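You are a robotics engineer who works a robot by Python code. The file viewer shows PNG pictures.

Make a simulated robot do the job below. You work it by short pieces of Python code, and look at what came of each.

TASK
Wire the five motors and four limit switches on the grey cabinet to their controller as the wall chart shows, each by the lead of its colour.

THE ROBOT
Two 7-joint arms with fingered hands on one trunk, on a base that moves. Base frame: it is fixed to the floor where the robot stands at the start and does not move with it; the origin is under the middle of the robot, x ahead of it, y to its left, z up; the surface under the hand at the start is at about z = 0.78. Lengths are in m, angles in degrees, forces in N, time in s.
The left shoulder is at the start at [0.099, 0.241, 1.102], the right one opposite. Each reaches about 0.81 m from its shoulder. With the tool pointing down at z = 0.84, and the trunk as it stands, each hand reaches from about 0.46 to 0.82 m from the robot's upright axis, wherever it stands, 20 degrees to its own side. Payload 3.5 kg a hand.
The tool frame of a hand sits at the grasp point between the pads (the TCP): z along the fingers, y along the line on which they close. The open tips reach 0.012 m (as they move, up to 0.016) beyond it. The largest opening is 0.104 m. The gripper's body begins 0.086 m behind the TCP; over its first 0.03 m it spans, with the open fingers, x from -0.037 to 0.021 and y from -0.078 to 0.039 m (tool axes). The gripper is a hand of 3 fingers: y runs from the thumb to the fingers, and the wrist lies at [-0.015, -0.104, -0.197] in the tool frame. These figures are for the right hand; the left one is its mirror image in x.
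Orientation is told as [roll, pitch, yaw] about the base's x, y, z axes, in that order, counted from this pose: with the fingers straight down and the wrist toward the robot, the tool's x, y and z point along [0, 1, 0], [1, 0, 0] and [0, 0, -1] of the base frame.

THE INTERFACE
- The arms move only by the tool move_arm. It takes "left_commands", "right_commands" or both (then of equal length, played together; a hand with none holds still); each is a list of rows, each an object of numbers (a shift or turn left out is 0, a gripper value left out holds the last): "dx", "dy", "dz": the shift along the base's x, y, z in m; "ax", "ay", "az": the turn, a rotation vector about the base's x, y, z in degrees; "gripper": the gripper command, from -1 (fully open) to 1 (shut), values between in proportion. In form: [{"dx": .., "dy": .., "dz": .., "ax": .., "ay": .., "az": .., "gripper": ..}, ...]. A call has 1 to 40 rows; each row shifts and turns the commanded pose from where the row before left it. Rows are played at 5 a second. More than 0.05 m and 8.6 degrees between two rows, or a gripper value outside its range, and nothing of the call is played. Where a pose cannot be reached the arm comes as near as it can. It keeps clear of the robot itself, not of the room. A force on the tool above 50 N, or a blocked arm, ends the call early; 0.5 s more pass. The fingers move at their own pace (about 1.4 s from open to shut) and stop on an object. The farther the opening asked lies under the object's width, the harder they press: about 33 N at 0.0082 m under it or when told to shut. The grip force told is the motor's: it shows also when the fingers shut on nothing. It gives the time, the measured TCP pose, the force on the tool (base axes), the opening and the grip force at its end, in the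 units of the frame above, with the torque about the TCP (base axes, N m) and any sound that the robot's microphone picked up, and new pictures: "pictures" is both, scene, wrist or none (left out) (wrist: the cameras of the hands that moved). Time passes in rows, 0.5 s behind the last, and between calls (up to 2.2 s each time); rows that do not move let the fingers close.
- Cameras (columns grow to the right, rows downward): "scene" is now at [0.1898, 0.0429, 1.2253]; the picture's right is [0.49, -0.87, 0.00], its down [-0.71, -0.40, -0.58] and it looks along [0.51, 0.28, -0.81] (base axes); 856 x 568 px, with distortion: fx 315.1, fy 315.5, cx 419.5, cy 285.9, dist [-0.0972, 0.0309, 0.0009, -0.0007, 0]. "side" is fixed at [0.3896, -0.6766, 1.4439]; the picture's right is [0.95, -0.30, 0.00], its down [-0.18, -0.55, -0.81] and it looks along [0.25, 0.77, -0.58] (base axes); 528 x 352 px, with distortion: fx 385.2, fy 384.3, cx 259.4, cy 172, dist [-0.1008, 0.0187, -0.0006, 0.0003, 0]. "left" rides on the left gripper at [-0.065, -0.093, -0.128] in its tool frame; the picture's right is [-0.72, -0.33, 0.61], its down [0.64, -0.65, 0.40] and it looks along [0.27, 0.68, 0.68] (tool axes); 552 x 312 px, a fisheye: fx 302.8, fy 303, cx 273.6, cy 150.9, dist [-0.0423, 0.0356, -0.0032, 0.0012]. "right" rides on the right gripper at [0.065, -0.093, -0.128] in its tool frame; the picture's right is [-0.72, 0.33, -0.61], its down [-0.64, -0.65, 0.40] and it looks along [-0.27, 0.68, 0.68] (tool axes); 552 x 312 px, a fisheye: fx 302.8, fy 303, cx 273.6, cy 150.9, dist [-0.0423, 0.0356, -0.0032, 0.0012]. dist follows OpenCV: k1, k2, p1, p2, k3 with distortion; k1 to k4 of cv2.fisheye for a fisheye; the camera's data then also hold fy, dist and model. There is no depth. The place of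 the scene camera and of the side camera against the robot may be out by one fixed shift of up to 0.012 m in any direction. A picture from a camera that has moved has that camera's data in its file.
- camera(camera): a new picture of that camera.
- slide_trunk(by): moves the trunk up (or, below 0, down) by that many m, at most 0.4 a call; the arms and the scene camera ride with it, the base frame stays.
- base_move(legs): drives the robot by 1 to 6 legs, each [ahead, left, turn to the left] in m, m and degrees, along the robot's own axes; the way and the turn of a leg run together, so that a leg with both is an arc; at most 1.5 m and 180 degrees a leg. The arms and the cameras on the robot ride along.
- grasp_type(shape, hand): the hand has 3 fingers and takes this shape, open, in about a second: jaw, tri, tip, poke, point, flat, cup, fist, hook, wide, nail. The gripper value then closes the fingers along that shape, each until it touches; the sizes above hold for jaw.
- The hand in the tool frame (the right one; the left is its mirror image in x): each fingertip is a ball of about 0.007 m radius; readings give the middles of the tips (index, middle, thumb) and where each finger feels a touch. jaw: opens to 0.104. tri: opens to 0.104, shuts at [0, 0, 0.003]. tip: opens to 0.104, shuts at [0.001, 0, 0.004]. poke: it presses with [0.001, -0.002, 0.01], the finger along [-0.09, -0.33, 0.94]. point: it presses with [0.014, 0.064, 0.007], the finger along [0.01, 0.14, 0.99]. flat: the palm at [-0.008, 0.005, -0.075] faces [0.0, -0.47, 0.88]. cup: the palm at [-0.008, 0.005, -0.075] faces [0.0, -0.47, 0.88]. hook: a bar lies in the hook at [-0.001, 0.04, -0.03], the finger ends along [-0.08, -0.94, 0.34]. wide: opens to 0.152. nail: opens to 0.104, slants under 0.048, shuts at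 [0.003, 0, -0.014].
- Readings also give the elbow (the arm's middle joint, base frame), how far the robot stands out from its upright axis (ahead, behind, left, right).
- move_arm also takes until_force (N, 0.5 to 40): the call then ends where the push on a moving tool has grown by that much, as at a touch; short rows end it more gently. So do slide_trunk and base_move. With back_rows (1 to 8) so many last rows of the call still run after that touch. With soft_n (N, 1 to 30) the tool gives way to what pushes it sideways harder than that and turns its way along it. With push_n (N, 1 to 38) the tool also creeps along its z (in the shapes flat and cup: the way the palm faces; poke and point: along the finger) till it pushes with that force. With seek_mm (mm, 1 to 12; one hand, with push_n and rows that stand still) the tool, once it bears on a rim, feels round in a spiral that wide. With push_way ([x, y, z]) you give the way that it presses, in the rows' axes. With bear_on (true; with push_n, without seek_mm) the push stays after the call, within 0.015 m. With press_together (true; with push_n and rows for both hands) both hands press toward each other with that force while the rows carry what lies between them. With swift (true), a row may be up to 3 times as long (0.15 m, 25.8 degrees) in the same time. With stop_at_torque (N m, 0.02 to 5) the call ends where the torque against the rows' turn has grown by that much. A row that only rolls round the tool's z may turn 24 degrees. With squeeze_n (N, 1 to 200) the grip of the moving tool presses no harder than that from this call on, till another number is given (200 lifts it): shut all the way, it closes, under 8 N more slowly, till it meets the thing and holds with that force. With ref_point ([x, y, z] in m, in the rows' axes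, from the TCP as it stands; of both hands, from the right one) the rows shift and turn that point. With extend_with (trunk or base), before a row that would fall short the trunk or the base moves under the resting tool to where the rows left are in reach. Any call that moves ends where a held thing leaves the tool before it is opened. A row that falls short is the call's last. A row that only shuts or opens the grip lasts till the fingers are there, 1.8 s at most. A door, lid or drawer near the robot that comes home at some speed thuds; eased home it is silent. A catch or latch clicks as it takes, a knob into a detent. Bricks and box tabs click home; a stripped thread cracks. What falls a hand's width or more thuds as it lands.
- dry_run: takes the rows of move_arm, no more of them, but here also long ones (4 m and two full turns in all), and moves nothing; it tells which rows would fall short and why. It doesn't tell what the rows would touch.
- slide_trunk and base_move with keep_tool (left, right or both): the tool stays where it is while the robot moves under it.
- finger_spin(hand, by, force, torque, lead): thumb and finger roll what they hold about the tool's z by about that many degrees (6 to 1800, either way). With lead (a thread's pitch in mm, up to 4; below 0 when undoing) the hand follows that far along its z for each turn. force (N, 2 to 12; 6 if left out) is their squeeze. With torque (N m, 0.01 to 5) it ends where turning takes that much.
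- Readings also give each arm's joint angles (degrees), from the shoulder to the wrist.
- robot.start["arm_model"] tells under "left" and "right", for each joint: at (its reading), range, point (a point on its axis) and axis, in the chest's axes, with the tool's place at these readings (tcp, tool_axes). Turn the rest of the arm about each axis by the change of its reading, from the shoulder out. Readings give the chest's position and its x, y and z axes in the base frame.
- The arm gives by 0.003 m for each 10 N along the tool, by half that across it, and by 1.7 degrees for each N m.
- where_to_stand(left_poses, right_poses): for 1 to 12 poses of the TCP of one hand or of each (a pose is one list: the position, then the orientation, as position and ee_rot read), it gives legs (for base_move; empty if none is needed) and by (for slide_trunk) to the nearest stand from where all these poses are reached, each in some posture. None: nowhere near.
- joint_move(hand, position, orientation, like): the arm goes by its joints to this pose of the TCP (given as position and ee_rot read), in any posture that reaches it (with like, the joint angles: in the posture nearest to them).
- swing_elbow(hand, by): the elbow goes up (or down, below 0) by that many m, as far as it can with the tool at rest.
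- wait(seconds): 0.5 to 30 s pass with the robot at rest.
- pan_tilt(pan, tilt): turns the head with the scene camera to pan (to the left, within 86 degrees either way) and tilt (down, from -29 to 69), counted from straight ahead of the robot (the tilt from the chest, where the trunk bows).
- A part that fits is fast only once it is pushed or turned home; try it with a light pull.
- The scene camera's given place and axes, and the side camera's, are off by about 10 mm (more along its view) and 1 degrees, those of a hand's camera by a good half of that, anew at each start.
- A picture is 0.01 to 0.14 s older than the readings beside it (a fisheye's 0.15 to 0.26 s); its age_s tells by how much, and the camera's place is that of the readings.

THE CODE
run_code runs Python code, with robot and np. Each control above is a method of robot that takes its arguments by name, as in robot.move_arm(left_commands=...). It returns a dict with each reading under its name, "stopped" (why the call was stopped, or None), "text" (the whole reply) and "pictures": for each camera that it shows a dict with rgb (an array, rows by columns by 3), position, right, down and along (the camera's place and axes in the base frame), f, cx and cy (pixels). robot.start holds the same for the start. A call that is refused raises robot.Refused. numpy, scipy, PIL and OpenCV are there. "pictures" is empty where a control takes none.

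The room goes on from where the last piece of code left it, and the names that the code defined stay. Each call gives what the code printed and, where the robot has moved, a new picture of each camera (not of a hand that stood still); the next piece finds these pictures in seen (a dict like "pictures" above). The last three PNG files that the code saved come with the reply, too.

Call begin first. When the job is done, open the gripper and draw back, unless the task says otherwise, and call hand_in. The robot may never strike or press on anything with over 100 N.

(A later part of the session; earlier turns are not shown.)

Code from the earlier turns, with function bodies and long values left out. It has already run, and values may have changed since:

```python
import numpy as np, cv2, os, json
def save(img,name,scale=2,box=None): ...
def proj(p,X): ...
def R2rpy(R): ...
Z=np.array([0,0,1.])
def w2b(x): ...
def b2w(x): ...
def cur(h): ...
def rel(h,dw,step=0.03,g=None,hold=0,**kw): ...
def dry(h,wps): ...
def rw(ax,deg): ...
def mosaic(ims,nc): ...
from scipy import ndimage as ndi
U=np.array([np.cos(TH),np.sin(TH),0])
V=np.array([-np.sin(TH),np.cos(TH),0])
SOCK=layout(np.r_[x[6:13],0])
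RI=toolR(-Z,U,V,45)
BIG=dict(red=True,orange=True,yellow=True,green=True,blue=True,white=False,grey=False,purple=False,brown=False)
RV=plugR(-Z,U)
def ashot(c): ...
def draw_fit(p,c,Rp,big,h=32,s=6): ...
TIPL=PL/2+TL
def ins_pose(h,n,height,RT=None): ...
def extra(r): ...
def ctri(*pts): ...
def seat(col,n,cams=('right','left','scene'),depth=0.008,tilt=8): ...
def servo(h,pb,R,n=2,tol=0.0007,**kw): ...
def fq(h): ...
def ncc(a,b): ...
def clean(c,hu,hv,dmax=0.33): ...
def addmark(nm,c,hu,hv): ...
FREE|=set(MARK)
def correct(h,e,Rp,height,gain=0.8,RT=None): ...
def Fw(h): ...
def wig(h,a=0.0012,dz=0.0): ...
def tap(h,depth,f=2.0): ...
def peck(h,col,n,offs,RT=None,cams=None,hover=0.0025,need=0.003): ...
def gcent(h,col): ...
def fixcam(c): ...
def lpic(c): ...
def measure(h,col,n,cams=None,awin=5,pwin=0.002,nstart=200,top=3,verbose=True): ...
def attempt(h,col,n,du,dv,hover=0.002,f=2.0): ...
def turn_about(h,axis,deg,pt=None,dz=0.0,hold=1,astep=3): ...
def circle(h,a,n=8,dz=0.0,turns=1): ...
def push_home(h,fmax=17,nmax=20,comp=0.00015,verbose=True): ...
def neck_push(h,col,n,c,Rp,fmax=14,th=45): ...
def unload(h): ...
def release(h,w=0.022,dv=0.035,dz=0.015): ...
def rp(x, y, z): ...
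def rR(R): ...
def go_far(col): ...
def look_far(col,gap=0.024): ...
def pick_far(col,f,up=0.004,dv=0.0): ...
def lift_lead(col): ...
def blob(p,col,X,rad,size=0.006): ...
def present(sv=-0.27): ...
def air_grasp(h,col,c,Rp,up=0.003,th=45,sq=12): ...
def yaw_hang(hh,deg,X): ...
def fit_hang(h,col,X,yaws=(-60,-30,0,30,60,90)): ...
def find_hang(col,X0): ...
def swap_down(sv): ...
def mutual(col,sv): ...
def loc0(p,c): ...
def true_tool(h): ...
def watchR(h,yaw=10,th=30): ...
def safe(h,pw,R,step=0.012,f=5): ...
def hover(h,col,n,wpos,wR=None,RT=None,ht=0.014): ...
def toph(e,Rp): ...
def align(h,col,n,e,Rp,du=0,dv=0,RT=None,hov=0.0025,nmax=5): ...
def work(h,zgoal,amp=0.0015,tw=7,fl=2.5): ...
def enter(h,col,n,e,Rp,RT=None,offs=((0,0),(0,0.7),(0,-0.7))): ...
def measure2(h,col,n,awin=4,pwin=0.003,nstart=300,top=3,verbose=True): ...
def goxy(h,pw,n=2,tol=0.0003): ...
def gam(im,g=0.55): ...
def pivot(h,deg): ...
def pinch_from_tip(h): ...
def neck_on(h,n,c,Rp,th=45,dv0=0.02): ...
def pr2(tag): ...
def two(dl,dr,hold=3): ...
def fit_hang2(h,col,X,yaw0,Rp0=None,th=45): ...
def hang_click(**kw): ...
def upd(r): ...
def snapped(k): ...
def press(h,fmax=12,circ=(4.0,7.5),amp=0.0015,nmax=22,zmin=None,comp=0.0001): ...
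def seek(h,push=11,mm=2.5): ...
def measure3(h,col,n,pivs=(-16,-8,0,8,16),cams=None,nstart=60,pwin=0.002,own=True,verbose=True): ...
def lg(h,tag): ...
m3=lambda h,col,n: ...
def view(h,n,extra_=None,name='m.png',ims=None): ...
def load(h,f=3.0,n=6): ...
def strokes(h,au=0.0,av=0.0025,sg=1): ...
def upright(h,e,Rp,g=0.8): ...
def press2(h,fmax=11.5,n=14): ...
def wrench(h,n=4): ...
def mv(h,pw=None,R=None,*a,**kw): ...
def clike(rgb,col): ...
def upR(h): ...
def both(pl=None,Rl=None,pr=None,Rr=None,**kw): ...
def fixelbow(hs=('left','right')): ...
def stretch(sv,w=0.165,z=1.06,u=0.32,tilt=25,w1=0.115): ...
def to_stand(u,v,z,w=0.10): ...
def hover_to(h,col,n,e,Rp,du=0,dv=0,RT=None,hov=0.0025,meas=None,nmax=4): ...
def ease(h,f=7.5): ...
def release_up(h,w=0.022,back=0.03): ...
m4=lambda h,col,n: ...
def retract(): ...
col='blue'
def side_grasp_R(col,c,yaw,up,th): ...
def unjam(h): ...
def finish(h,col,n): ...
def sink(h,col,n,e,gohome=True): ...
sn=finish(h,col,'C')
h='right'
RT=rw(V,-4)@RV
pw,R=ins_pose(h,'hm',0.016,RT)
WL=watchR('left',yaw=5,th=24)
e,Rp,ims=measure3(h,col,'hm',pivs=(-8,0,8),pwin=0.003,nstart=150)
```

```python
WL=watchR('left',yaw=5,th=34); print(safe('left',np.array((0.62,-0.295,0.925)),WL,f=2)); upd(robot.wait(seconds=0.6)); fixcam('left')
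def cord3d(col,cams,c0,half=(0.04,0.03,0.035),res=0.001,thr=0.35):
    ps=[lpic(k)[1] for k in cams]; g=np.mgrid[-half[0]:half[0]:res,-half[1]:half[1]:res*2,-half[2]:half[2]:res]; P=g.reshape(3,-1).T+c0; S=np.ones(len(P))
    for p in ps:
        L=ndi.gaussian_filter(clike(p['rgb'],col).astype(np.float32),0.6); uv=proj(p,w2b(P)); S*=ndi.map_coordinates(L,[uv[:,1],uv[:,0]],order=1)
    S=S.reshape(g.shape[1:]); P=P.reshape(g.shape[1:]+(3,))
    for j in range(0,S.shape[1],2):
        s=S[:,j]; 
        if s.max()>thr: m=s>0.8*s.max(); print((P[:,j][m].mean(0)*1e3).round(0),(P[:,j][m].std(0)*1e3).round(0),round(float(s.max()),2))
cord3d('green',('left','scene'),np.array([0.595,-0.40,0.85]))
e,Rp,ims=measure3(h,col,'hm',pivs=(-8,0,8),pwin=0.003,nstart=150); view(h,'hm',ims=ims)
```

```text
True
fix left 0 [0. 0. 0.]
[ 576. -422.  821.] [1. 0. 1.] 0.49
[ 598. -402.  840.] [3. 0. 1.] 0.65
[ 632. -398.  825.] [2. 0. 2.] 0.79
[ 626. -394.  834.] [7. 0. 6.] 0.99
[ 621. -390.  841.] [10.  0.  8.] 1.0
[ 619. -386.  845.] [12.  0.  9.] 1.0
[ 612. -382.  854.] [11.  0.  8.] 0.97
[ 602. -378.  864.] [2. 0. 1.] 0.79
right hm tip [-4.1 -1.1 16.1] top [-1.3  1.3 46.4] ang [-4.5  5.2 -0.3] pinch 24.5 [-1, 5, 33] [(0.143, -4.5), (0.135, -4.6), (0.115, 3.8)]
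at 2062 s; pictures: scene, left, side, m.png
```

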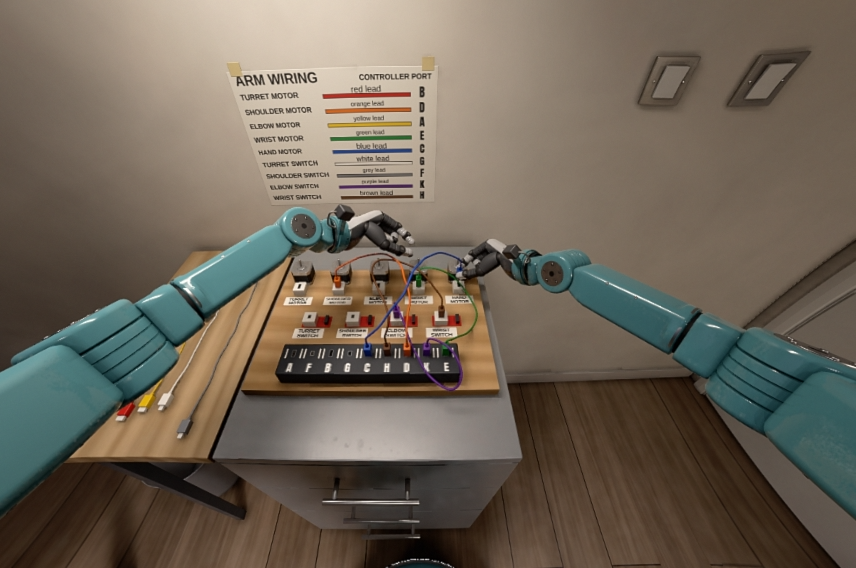

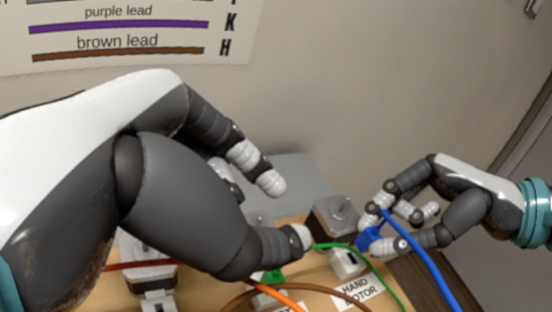

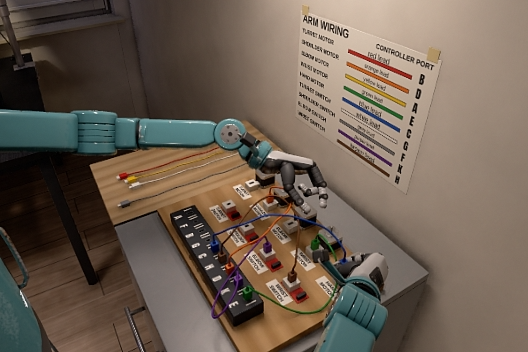

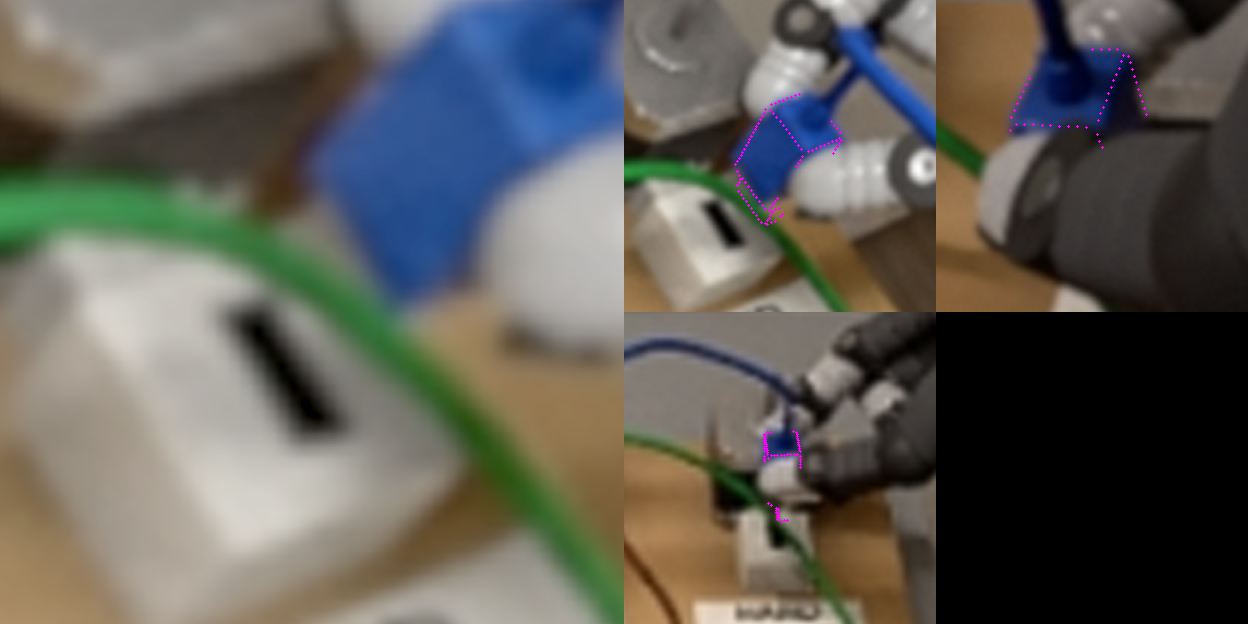

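```python
import inspect
pl=ashot('left'); pr_=ashot('right'); ps=ashot('scene')
save(gam(pl['rgb'],0.8),'a.png',2); save(gam(pr_['rgb'],0.8),'b.png',2); save(gam(ps['rgb'],0.8),'c.png',1)
print(b2w(cur('right')[0]), b2w(cur('left')[0]))
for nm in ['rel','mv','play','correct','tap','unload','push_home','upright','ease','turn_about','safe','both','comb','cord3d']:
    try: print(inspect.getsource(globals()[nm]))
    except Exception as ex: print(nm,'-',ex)
```

```text
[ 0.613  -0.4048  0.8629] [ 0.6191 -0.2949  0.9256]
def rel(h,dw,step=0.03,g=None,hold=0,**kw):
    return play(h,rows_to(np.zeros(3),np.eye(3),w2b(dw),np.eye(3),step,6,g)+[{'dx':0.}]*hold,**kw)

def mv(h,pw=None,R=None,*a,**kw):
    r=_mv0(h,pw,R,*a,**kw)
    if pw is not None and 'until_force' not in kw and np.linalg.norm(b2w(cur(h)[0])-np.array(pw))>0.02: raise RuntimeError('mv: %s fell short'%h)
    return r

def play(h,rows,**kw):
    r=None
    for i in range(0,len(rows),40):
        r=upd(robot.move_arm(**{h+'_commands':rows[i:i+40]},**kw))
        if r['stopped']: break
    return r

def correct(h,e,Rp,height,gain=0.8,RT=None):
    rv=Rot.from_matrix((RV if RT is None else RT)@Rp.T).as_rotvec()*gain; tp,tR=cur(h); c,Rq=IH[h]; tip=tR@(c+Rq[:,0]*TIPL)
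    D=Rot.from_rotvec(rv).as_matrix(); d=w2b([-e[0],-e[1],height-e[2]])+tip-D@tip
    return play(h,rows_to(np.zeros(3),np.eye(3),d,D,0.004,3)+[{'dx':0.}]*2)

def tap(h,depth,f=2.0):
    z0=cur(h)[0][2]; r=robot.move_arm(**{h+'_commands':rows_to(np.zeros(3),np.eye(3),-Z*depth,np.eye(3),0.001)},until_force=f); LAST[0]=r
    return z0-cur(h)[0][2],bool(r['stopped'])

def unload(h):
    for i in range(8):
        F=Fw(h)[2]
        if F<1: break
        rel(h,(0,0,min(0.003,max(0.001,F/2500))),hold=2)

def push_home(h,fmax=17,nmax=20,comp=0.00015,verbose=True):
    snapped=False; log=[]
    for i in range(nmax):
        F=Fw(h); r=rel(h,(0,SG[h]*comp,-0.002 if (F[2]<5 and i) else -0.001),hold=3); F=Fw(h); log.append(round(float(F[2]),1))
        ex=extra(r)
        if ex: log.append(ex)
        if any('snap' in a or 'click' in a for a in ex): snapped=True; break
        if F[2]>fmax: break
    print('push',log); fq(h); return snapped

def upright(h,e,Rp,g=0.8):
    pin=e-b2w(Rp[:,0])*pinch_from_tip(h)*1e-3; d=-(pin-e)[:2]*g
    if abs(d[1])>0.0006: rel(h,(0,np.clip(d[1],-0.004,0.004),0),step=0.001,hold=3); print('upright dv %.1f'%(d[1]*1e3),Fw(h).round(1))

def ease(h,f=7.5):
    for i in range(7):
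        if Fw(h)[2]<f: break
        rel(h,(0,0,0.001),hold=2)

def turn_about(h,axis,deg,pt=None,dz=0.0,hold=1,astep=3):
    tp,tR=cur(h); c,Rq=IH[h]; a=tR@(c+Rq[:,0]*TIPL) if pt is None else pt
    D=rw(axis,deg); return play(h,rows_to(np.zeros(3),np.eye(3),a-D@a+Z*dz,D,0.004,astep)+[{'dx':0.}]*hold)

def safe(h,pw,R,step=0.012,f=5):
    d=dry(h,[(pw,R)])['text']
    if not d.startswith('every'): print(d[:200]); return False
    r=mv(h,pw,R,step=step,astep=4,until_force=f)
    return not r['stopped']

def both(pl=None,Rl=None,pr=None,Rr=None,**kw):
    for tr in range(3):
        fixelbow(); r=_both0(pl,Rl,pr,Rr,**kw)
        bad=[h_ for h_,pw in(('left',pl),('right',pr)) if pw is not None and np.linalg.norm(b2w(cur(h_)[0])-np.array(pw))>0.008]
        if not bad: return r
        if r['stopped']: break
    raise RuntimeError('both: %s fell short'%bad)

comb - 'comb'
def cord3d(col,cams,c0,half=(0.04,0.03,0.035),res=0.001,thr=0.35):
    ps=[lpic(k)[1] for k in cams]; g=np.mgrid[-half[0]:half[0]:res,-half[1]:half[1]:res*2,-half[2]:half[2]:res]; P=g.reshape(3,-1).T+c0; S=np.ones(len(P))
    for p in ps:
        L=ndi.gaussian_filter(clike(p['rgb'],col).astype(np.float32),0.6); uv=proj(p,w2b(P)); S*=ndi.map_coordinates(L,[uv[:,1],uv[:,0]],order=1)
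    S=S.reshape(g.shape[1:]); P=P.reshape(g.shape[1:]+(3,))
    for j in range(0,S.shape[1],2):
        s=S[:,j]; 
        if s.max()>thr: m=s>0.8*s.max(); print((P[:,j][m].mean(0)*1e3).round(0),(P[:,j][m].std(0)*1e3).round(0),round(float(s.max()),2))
at 2062 s; pictures: a.png, b.png, c.png
```

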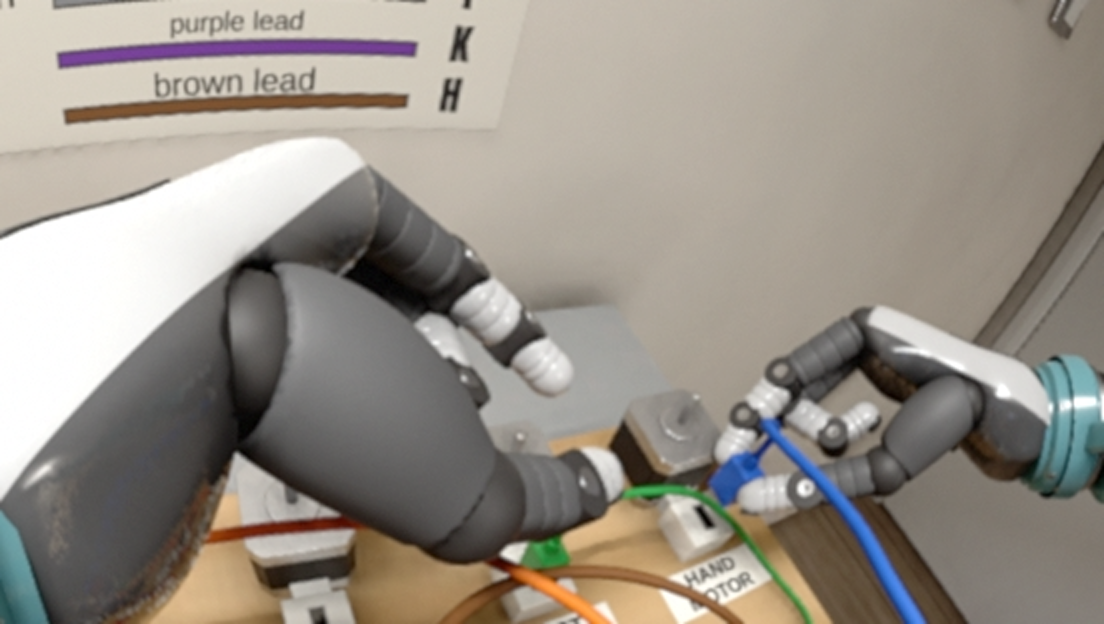

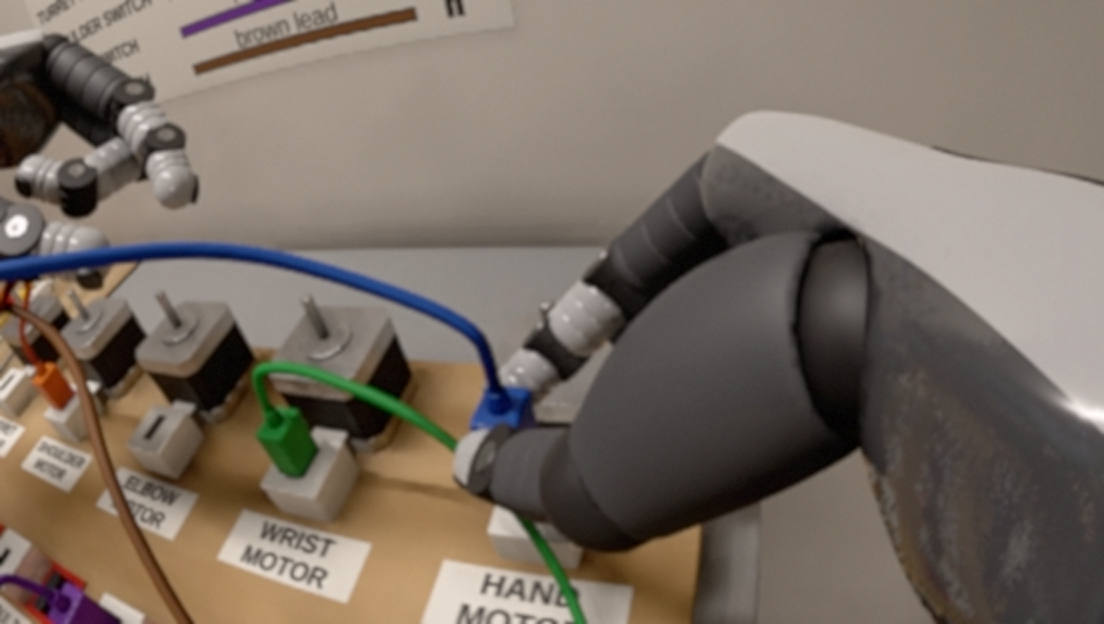

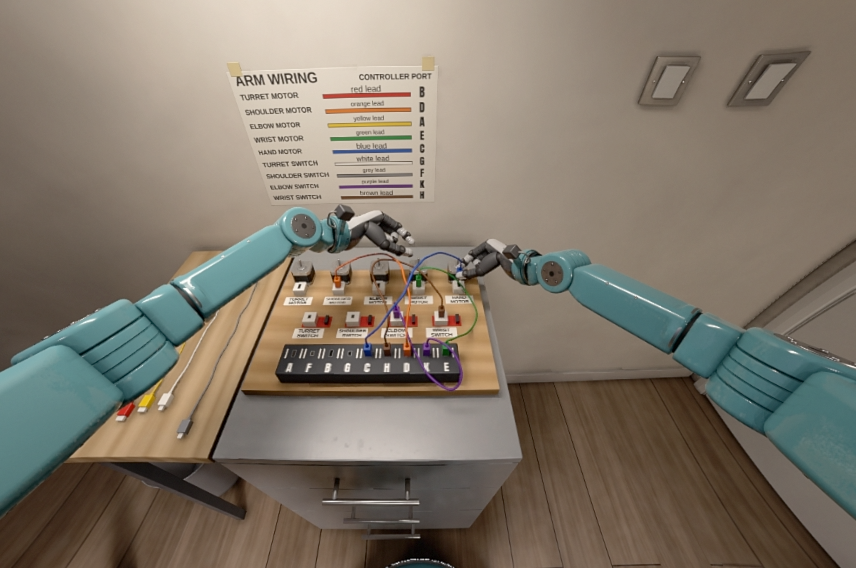

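```python
h='right'; col='blue'
upd(robot.wait(seconds=0.5))
e,Rp,ims=measure3(h,col,'hm',pivs=(-8,0,8),pwin=0.003,nstart=150)
rel(h,(-e[0]*0.7,-e[1]*0.7,-0.008),step=0.002,hold=2); print(Fw(h).round(1))
e,Rp,ims=measure3(h,col,'hm',pivs=(-8,0,8),pwin=0.003,nstart=150); view(h,'hm',ims=ims)
```

```text
right hm tip [-4.5 -1.  16.2] top [-1.1  1.4 46.5] ang [-4.5  6.4 -0.2] pinch 24.5 [-1, 5, 33] [(0.139, -4.5), (0.136, -4.6), (0.122, 4.0)]
[-0.  -0.   0.2]
right hm tip [-0.9  0.8  8.2] top [ 1.4  1.6 38.6] ang [-1.6  4.3 -1. ] pinch 24.8 [-1, 5, 33] [(0.123, -1.6), (0.118, 5.8), (0.1, -8.9)]
at 2064 s; pictures: scene, right, side, m.png
```

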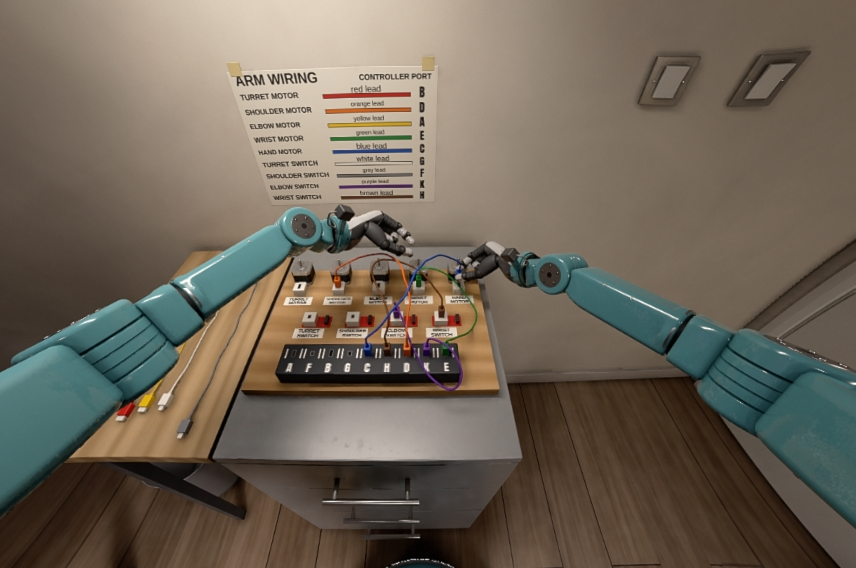

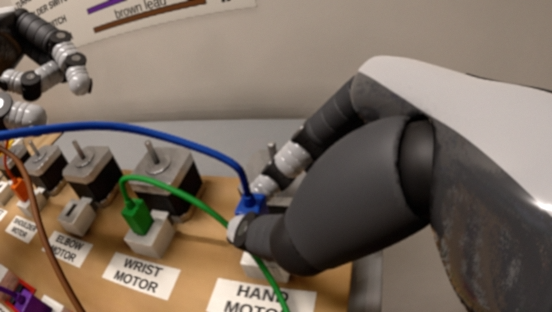

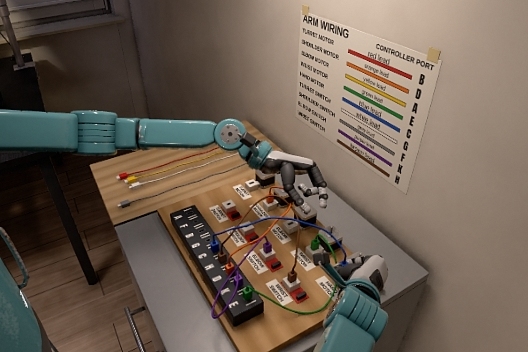

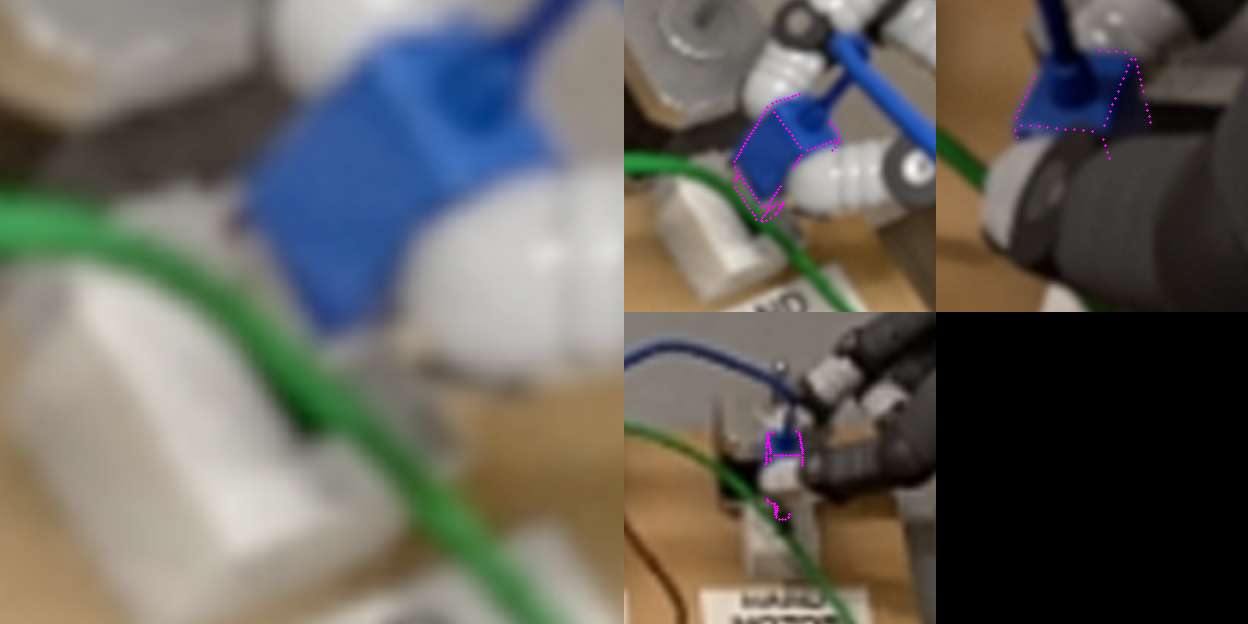

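```python
p=ashot('left'); print(b2w(p['position']))
for pw,yaw,th in [((0.66,-0.295,0.925),5,34),((0.65,-0.295,0.925),-10,34),((0.65,-0.30,0.925),20,34)]:
    R=watchR('left',yaw=yaw,th=th)
    print(pw,yaw,b2w(w2b(pw)+R@np.array([-0.065,-0.093,-0.128])).round(3),dry('left',[(pw,R)])['text'][:100])
```

```text
[ 0.5402 -0.2225  1.0444]
(0.66, -0.295, 0.925) 5 [ 0.573 -0.217  1.05 ] every row is in reach
left fingertips at the last pose, as now bent (base frame): [[0.729, -0.137, 0
(0.65, -0.295, 0.925) -10 [ 0.546 -0.242  1.05 ] every row is in reach
left fingertips at the last pose, as now bent (base frame): [[0.719, -0.134, 0
(0.65, -0.3, 0.925) 20 [ 0.586 -0.203  1.05 ] left hand would fall short: row 1 (row 1: the arm is stretched; short by 0.015 m and 7.0 degrees; th
at 2064 s; pictures: scene, side
```

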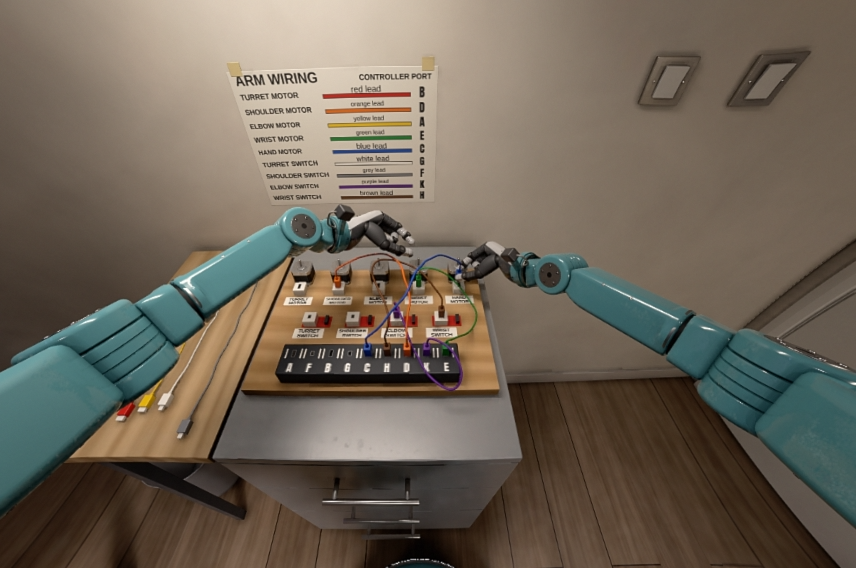

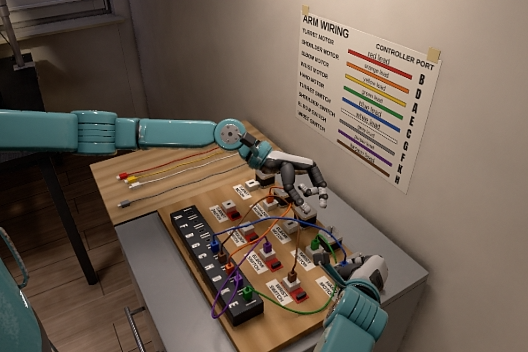

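```python
print(safe('left',(0.66,-0.295,0.925),watchR('left',yaw=5,th=34),f=4))
upd(robot.wait(seconds=0.6)); fixcam('left')
e,Rp,ims=measure3(h,col,'hm',pivs=(-8,0,8),pwin=0.003,nstart=150); view(h,'hm',ims=ims)
```

```text
True
fix left 0 [0. 0. 0.]
right hm tip [-1.7  1.4  7.9] top [ 0.9  2.  38.3] ang [-1.1  5.  -1.4] pinch 24.7 [-1, 5, 33] [(0.142, -1.1), (0.141, -1.2), (0.141, -1.1)]
at 2067 s; pictures: scene, left, side, m.png
```

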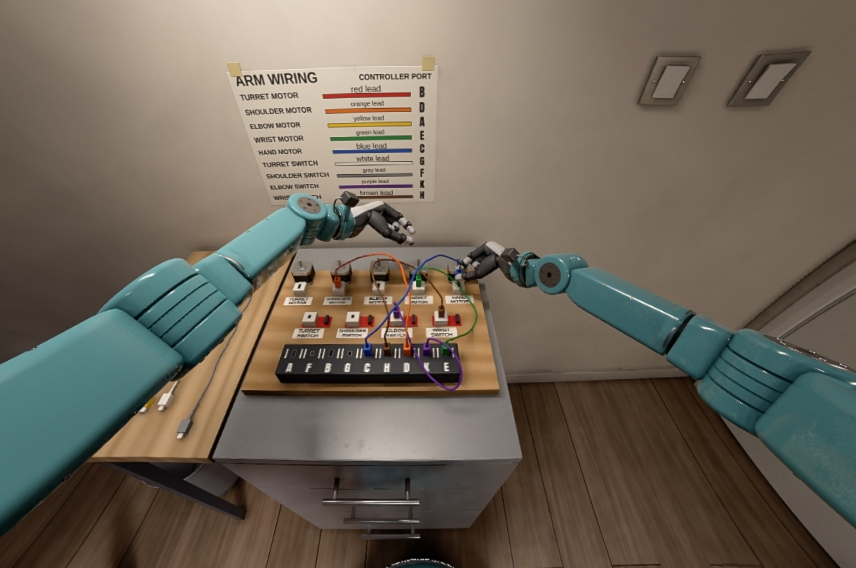

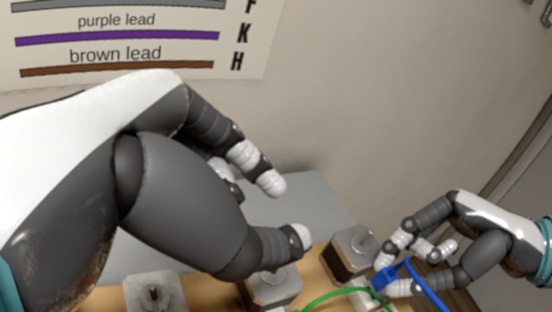

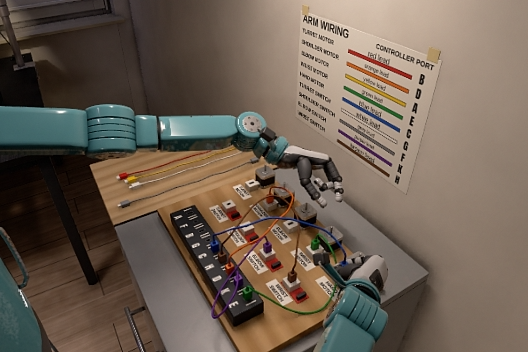

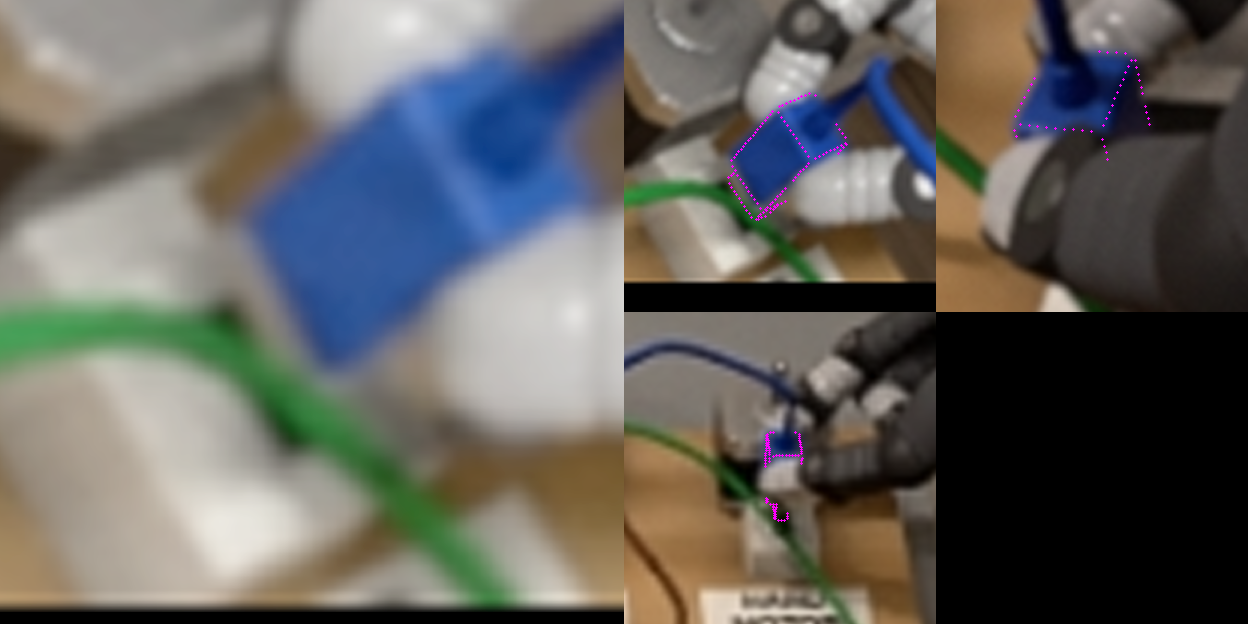

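```python
e=(e+np.array([-0.0009,0.0008,0.008]))/2
rel(h,(-e[0],-e[1],0.003-e[2]),step=0.002,hold=2); print(Fw(h).round(1))
e,Rp,ims=measure3(h,col,'hm',pivs=(-4,4),pwin=0.003,nstart=150); view(h,'hm',ims=ims)
```

```text
[-0.4 -0.2 -0.2]
right hm tip [-2.2 -0.1  2.8] top [ 2.6  1.1 32.9] ang [-2.4  9.  -1.1] pinch 24.3 [-1, 5, 32] [(0.109, -2.4), (0.108, -2.8)]
at 2068 s; pictures: scene, right, side, m.png
```

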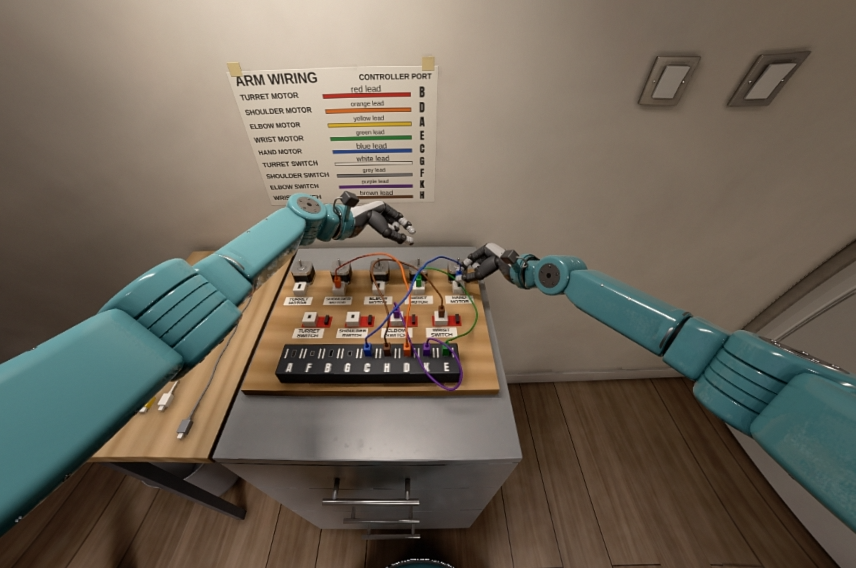

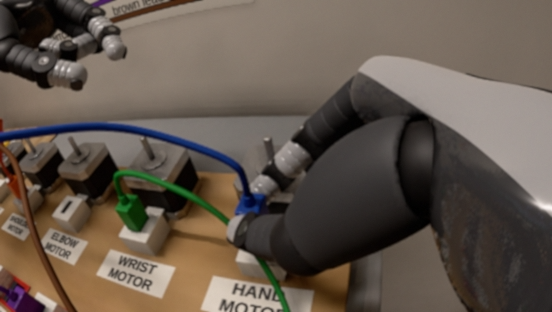

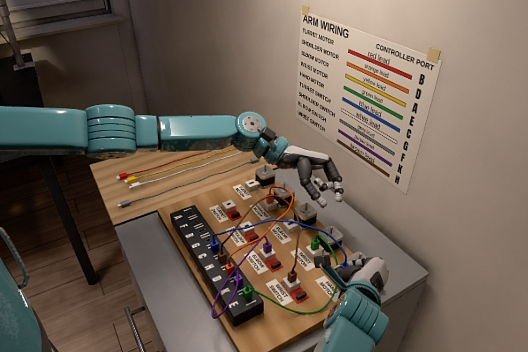

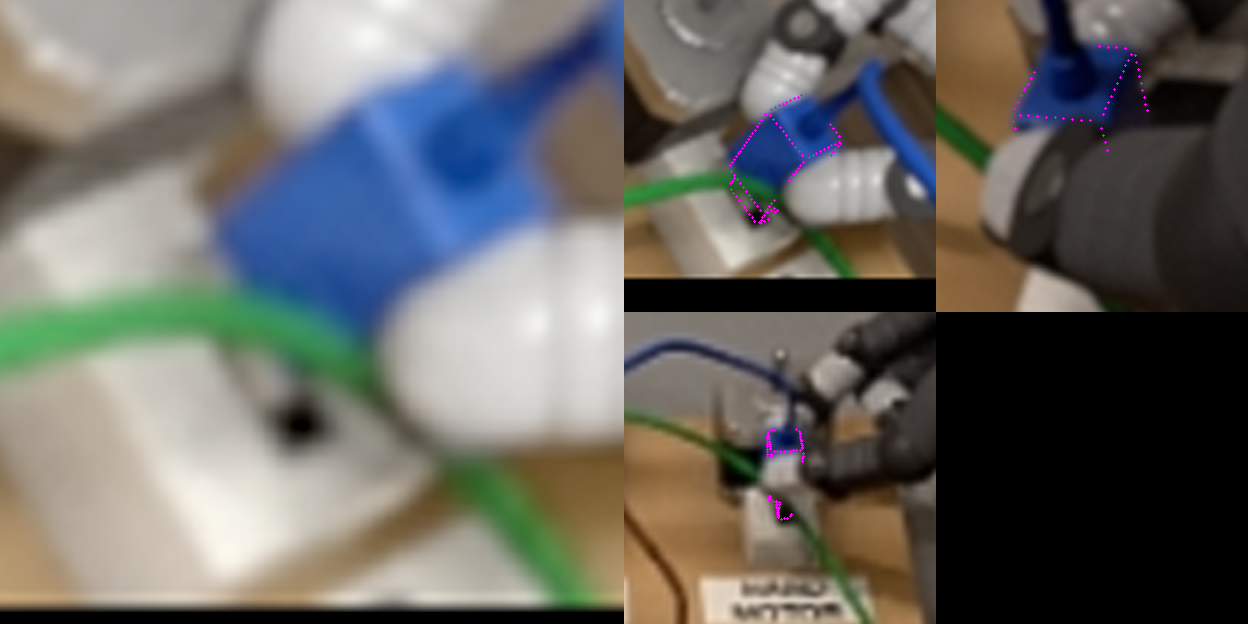

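```python
rel(h,(0,0,0.002),step=0.002,hold=1)
turn_about(h,V,-7,hold=3); print(Fw(h).round(1))
e,Rp,ims=measure3(h,col,'hm',pivs=(-4,4),pwin=0.003,nstart=200); view(h,'hm',ims=ims)
```

```text
[ 0.2  0.4 -0.2]
right hm tip [-2.5  1.3  4.3] top [-1.   1.1 34.7] ang [ 0.2  2.8 -1.4] pinch 25.4 [-1, 5, 32] [(0.158, 0.2), (0.157, -2.2)]
at 2070 s; pictures: scene, right, side, m.png
```

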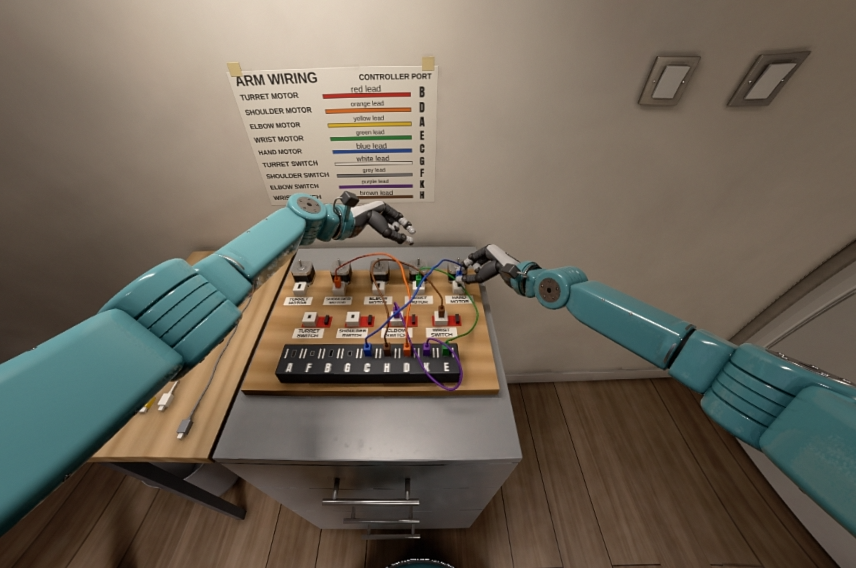

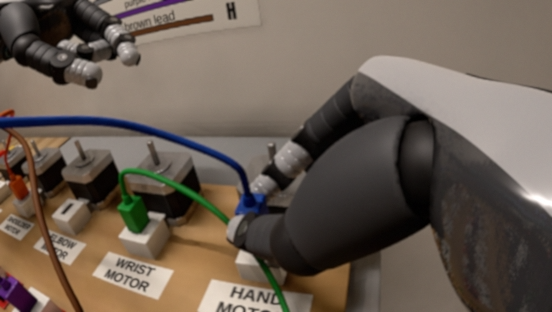

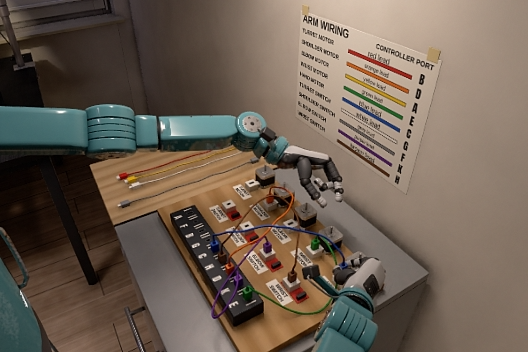

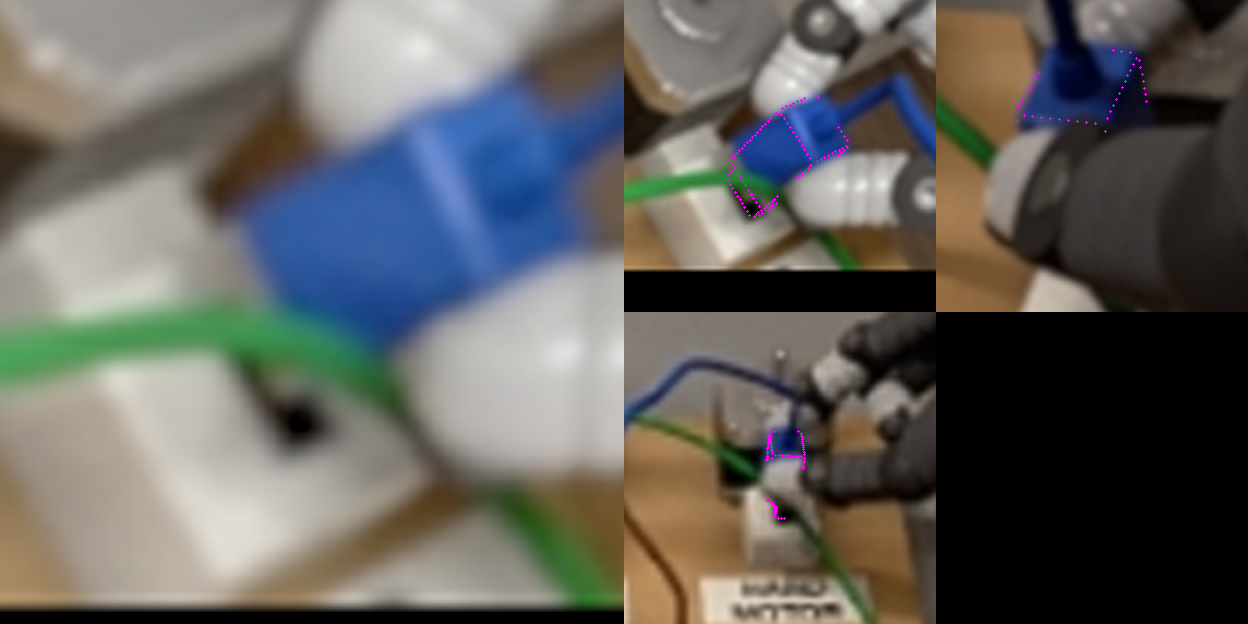

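```python
p=ashot('left'); q=fixed(p,'left') if 'fixed' in globals() else p
out=[]
for tip,a in [((0,0,5),-2.3),((1,0,5),-2.3),((0,1,5),-2.3),((0,-1,5),-2.3)]:
    Rq=rw(V,a)@rw(U,-1)@RV; c=w2b(SOCK['hm']+np.array(tip)*1e-3)-Rq[:,0]*TIPL
    out.append(draw_fit(q,c,Rq,BIG[col],26,10))
save(mosaic(out,2),'m.png',1)
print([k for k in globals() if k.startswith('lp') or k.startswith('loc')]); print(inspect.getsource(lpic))
```

```text
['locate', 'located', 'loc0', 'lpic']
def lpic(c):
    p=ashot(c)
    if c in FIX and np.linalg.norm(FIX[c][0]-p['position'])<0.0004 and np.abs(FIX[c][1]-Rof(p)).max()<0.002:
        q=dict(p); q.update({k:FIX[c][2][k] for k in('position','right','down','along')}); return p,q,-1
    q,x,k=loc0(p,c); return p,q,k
at 2070 s; pictures: m.png
```

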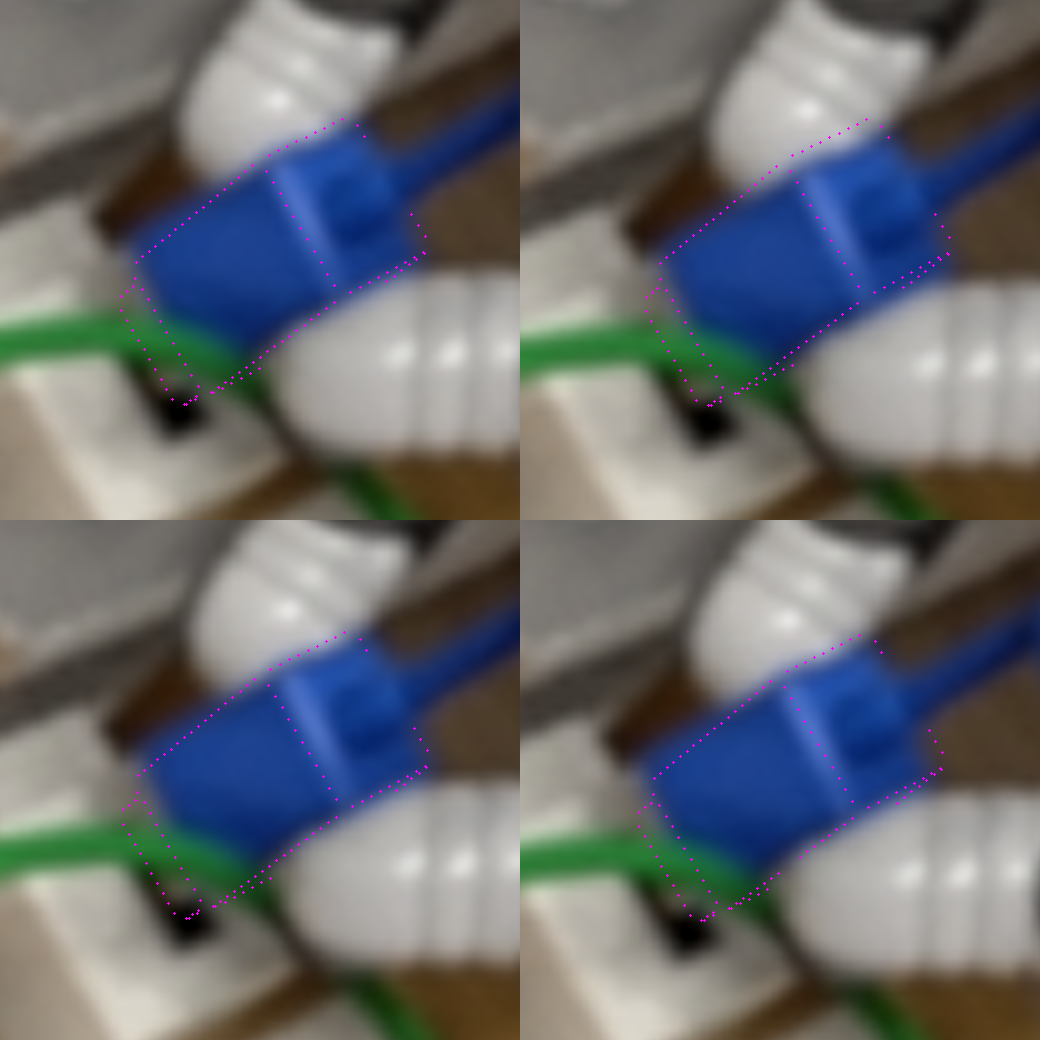

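```python
rel(h,(0,0,0.007),step=0.002,hold=3); print(Fw(h).round(1))
e,Rp,ims=measure3(h,col,'hm',pivs=(-8,0,8),pwin=0.003,nstart=300); view(h,'hm',ims=ims)
```

```text
[-0.5 -0.2 -0.3]
right hm tip [-1.  -0.1 11.4] top [-1.3  1.2 41.9] ang [-2.4 -0.7 -1.1] pinch 23.5 [-1, 4, 32] [(0.124, -2.4), (0.122, -2.5), (0.119, 0.1)]
at 2072 s; pictures: scene, right, side, m.png
```

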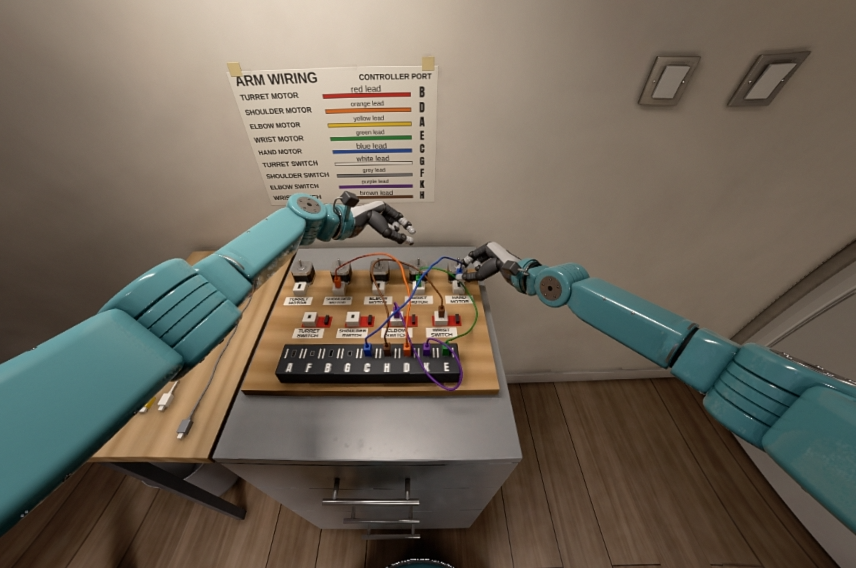

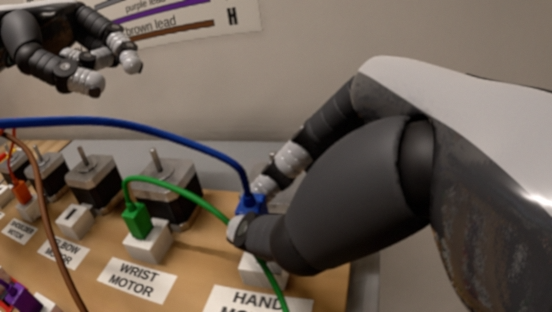

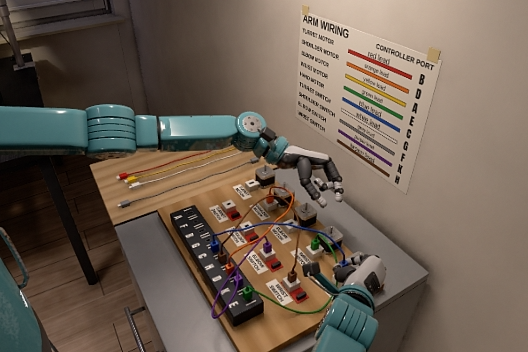

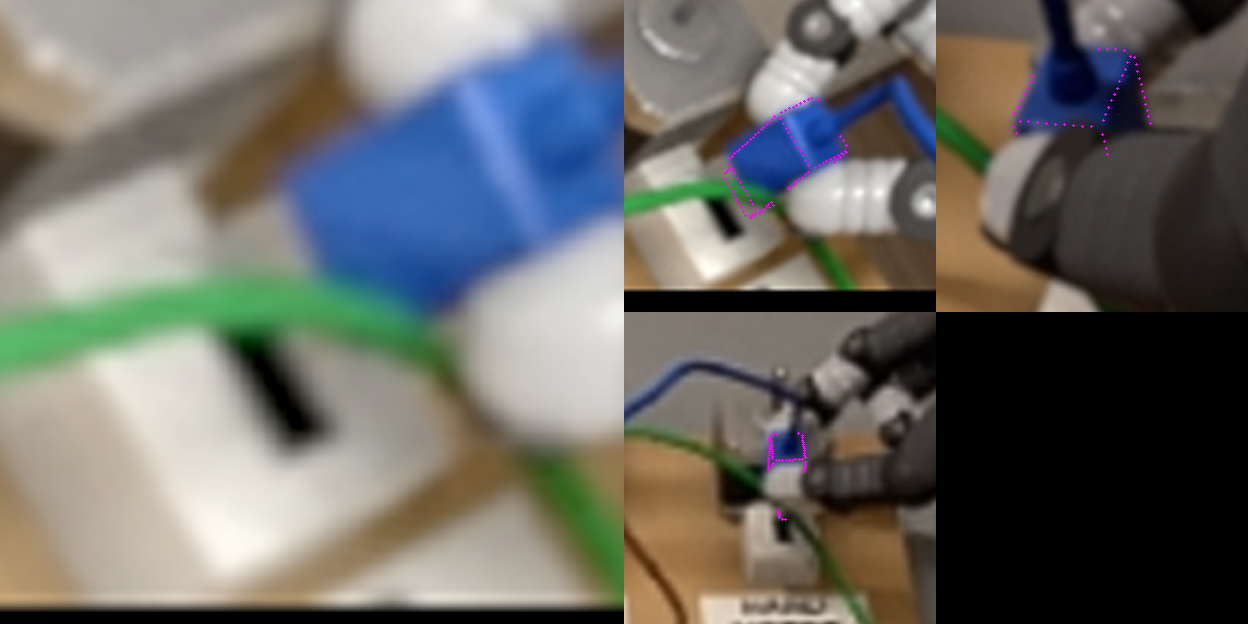

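```python
z0=cur(h)[0][2]
rel(h,(0,0,-0.008),step=0.002,hold=2)
d,s_=tap(h,0.012,2.5); load(h,2.8); print('down %.1f'%((z0-cur(h)[0][2])*1e3),Fw(h).round(1))
e,Rp,ims=m3(h,col,'hm'); view(h,'hm',ims=ims)
```

```text
down 12.0 [ 0.5 -0.1  3.6]
right hm tip [-1.4  0.1 -0.4] top [-0.4  1.5 30. ] ang [-2.7  1.8 -1.3] pinch 24.2 [-1, 5, 32] [(0.138, -2.7), (0.129, -1.0)]
at 2077 s; pictures: scene, right, side, m.png
```

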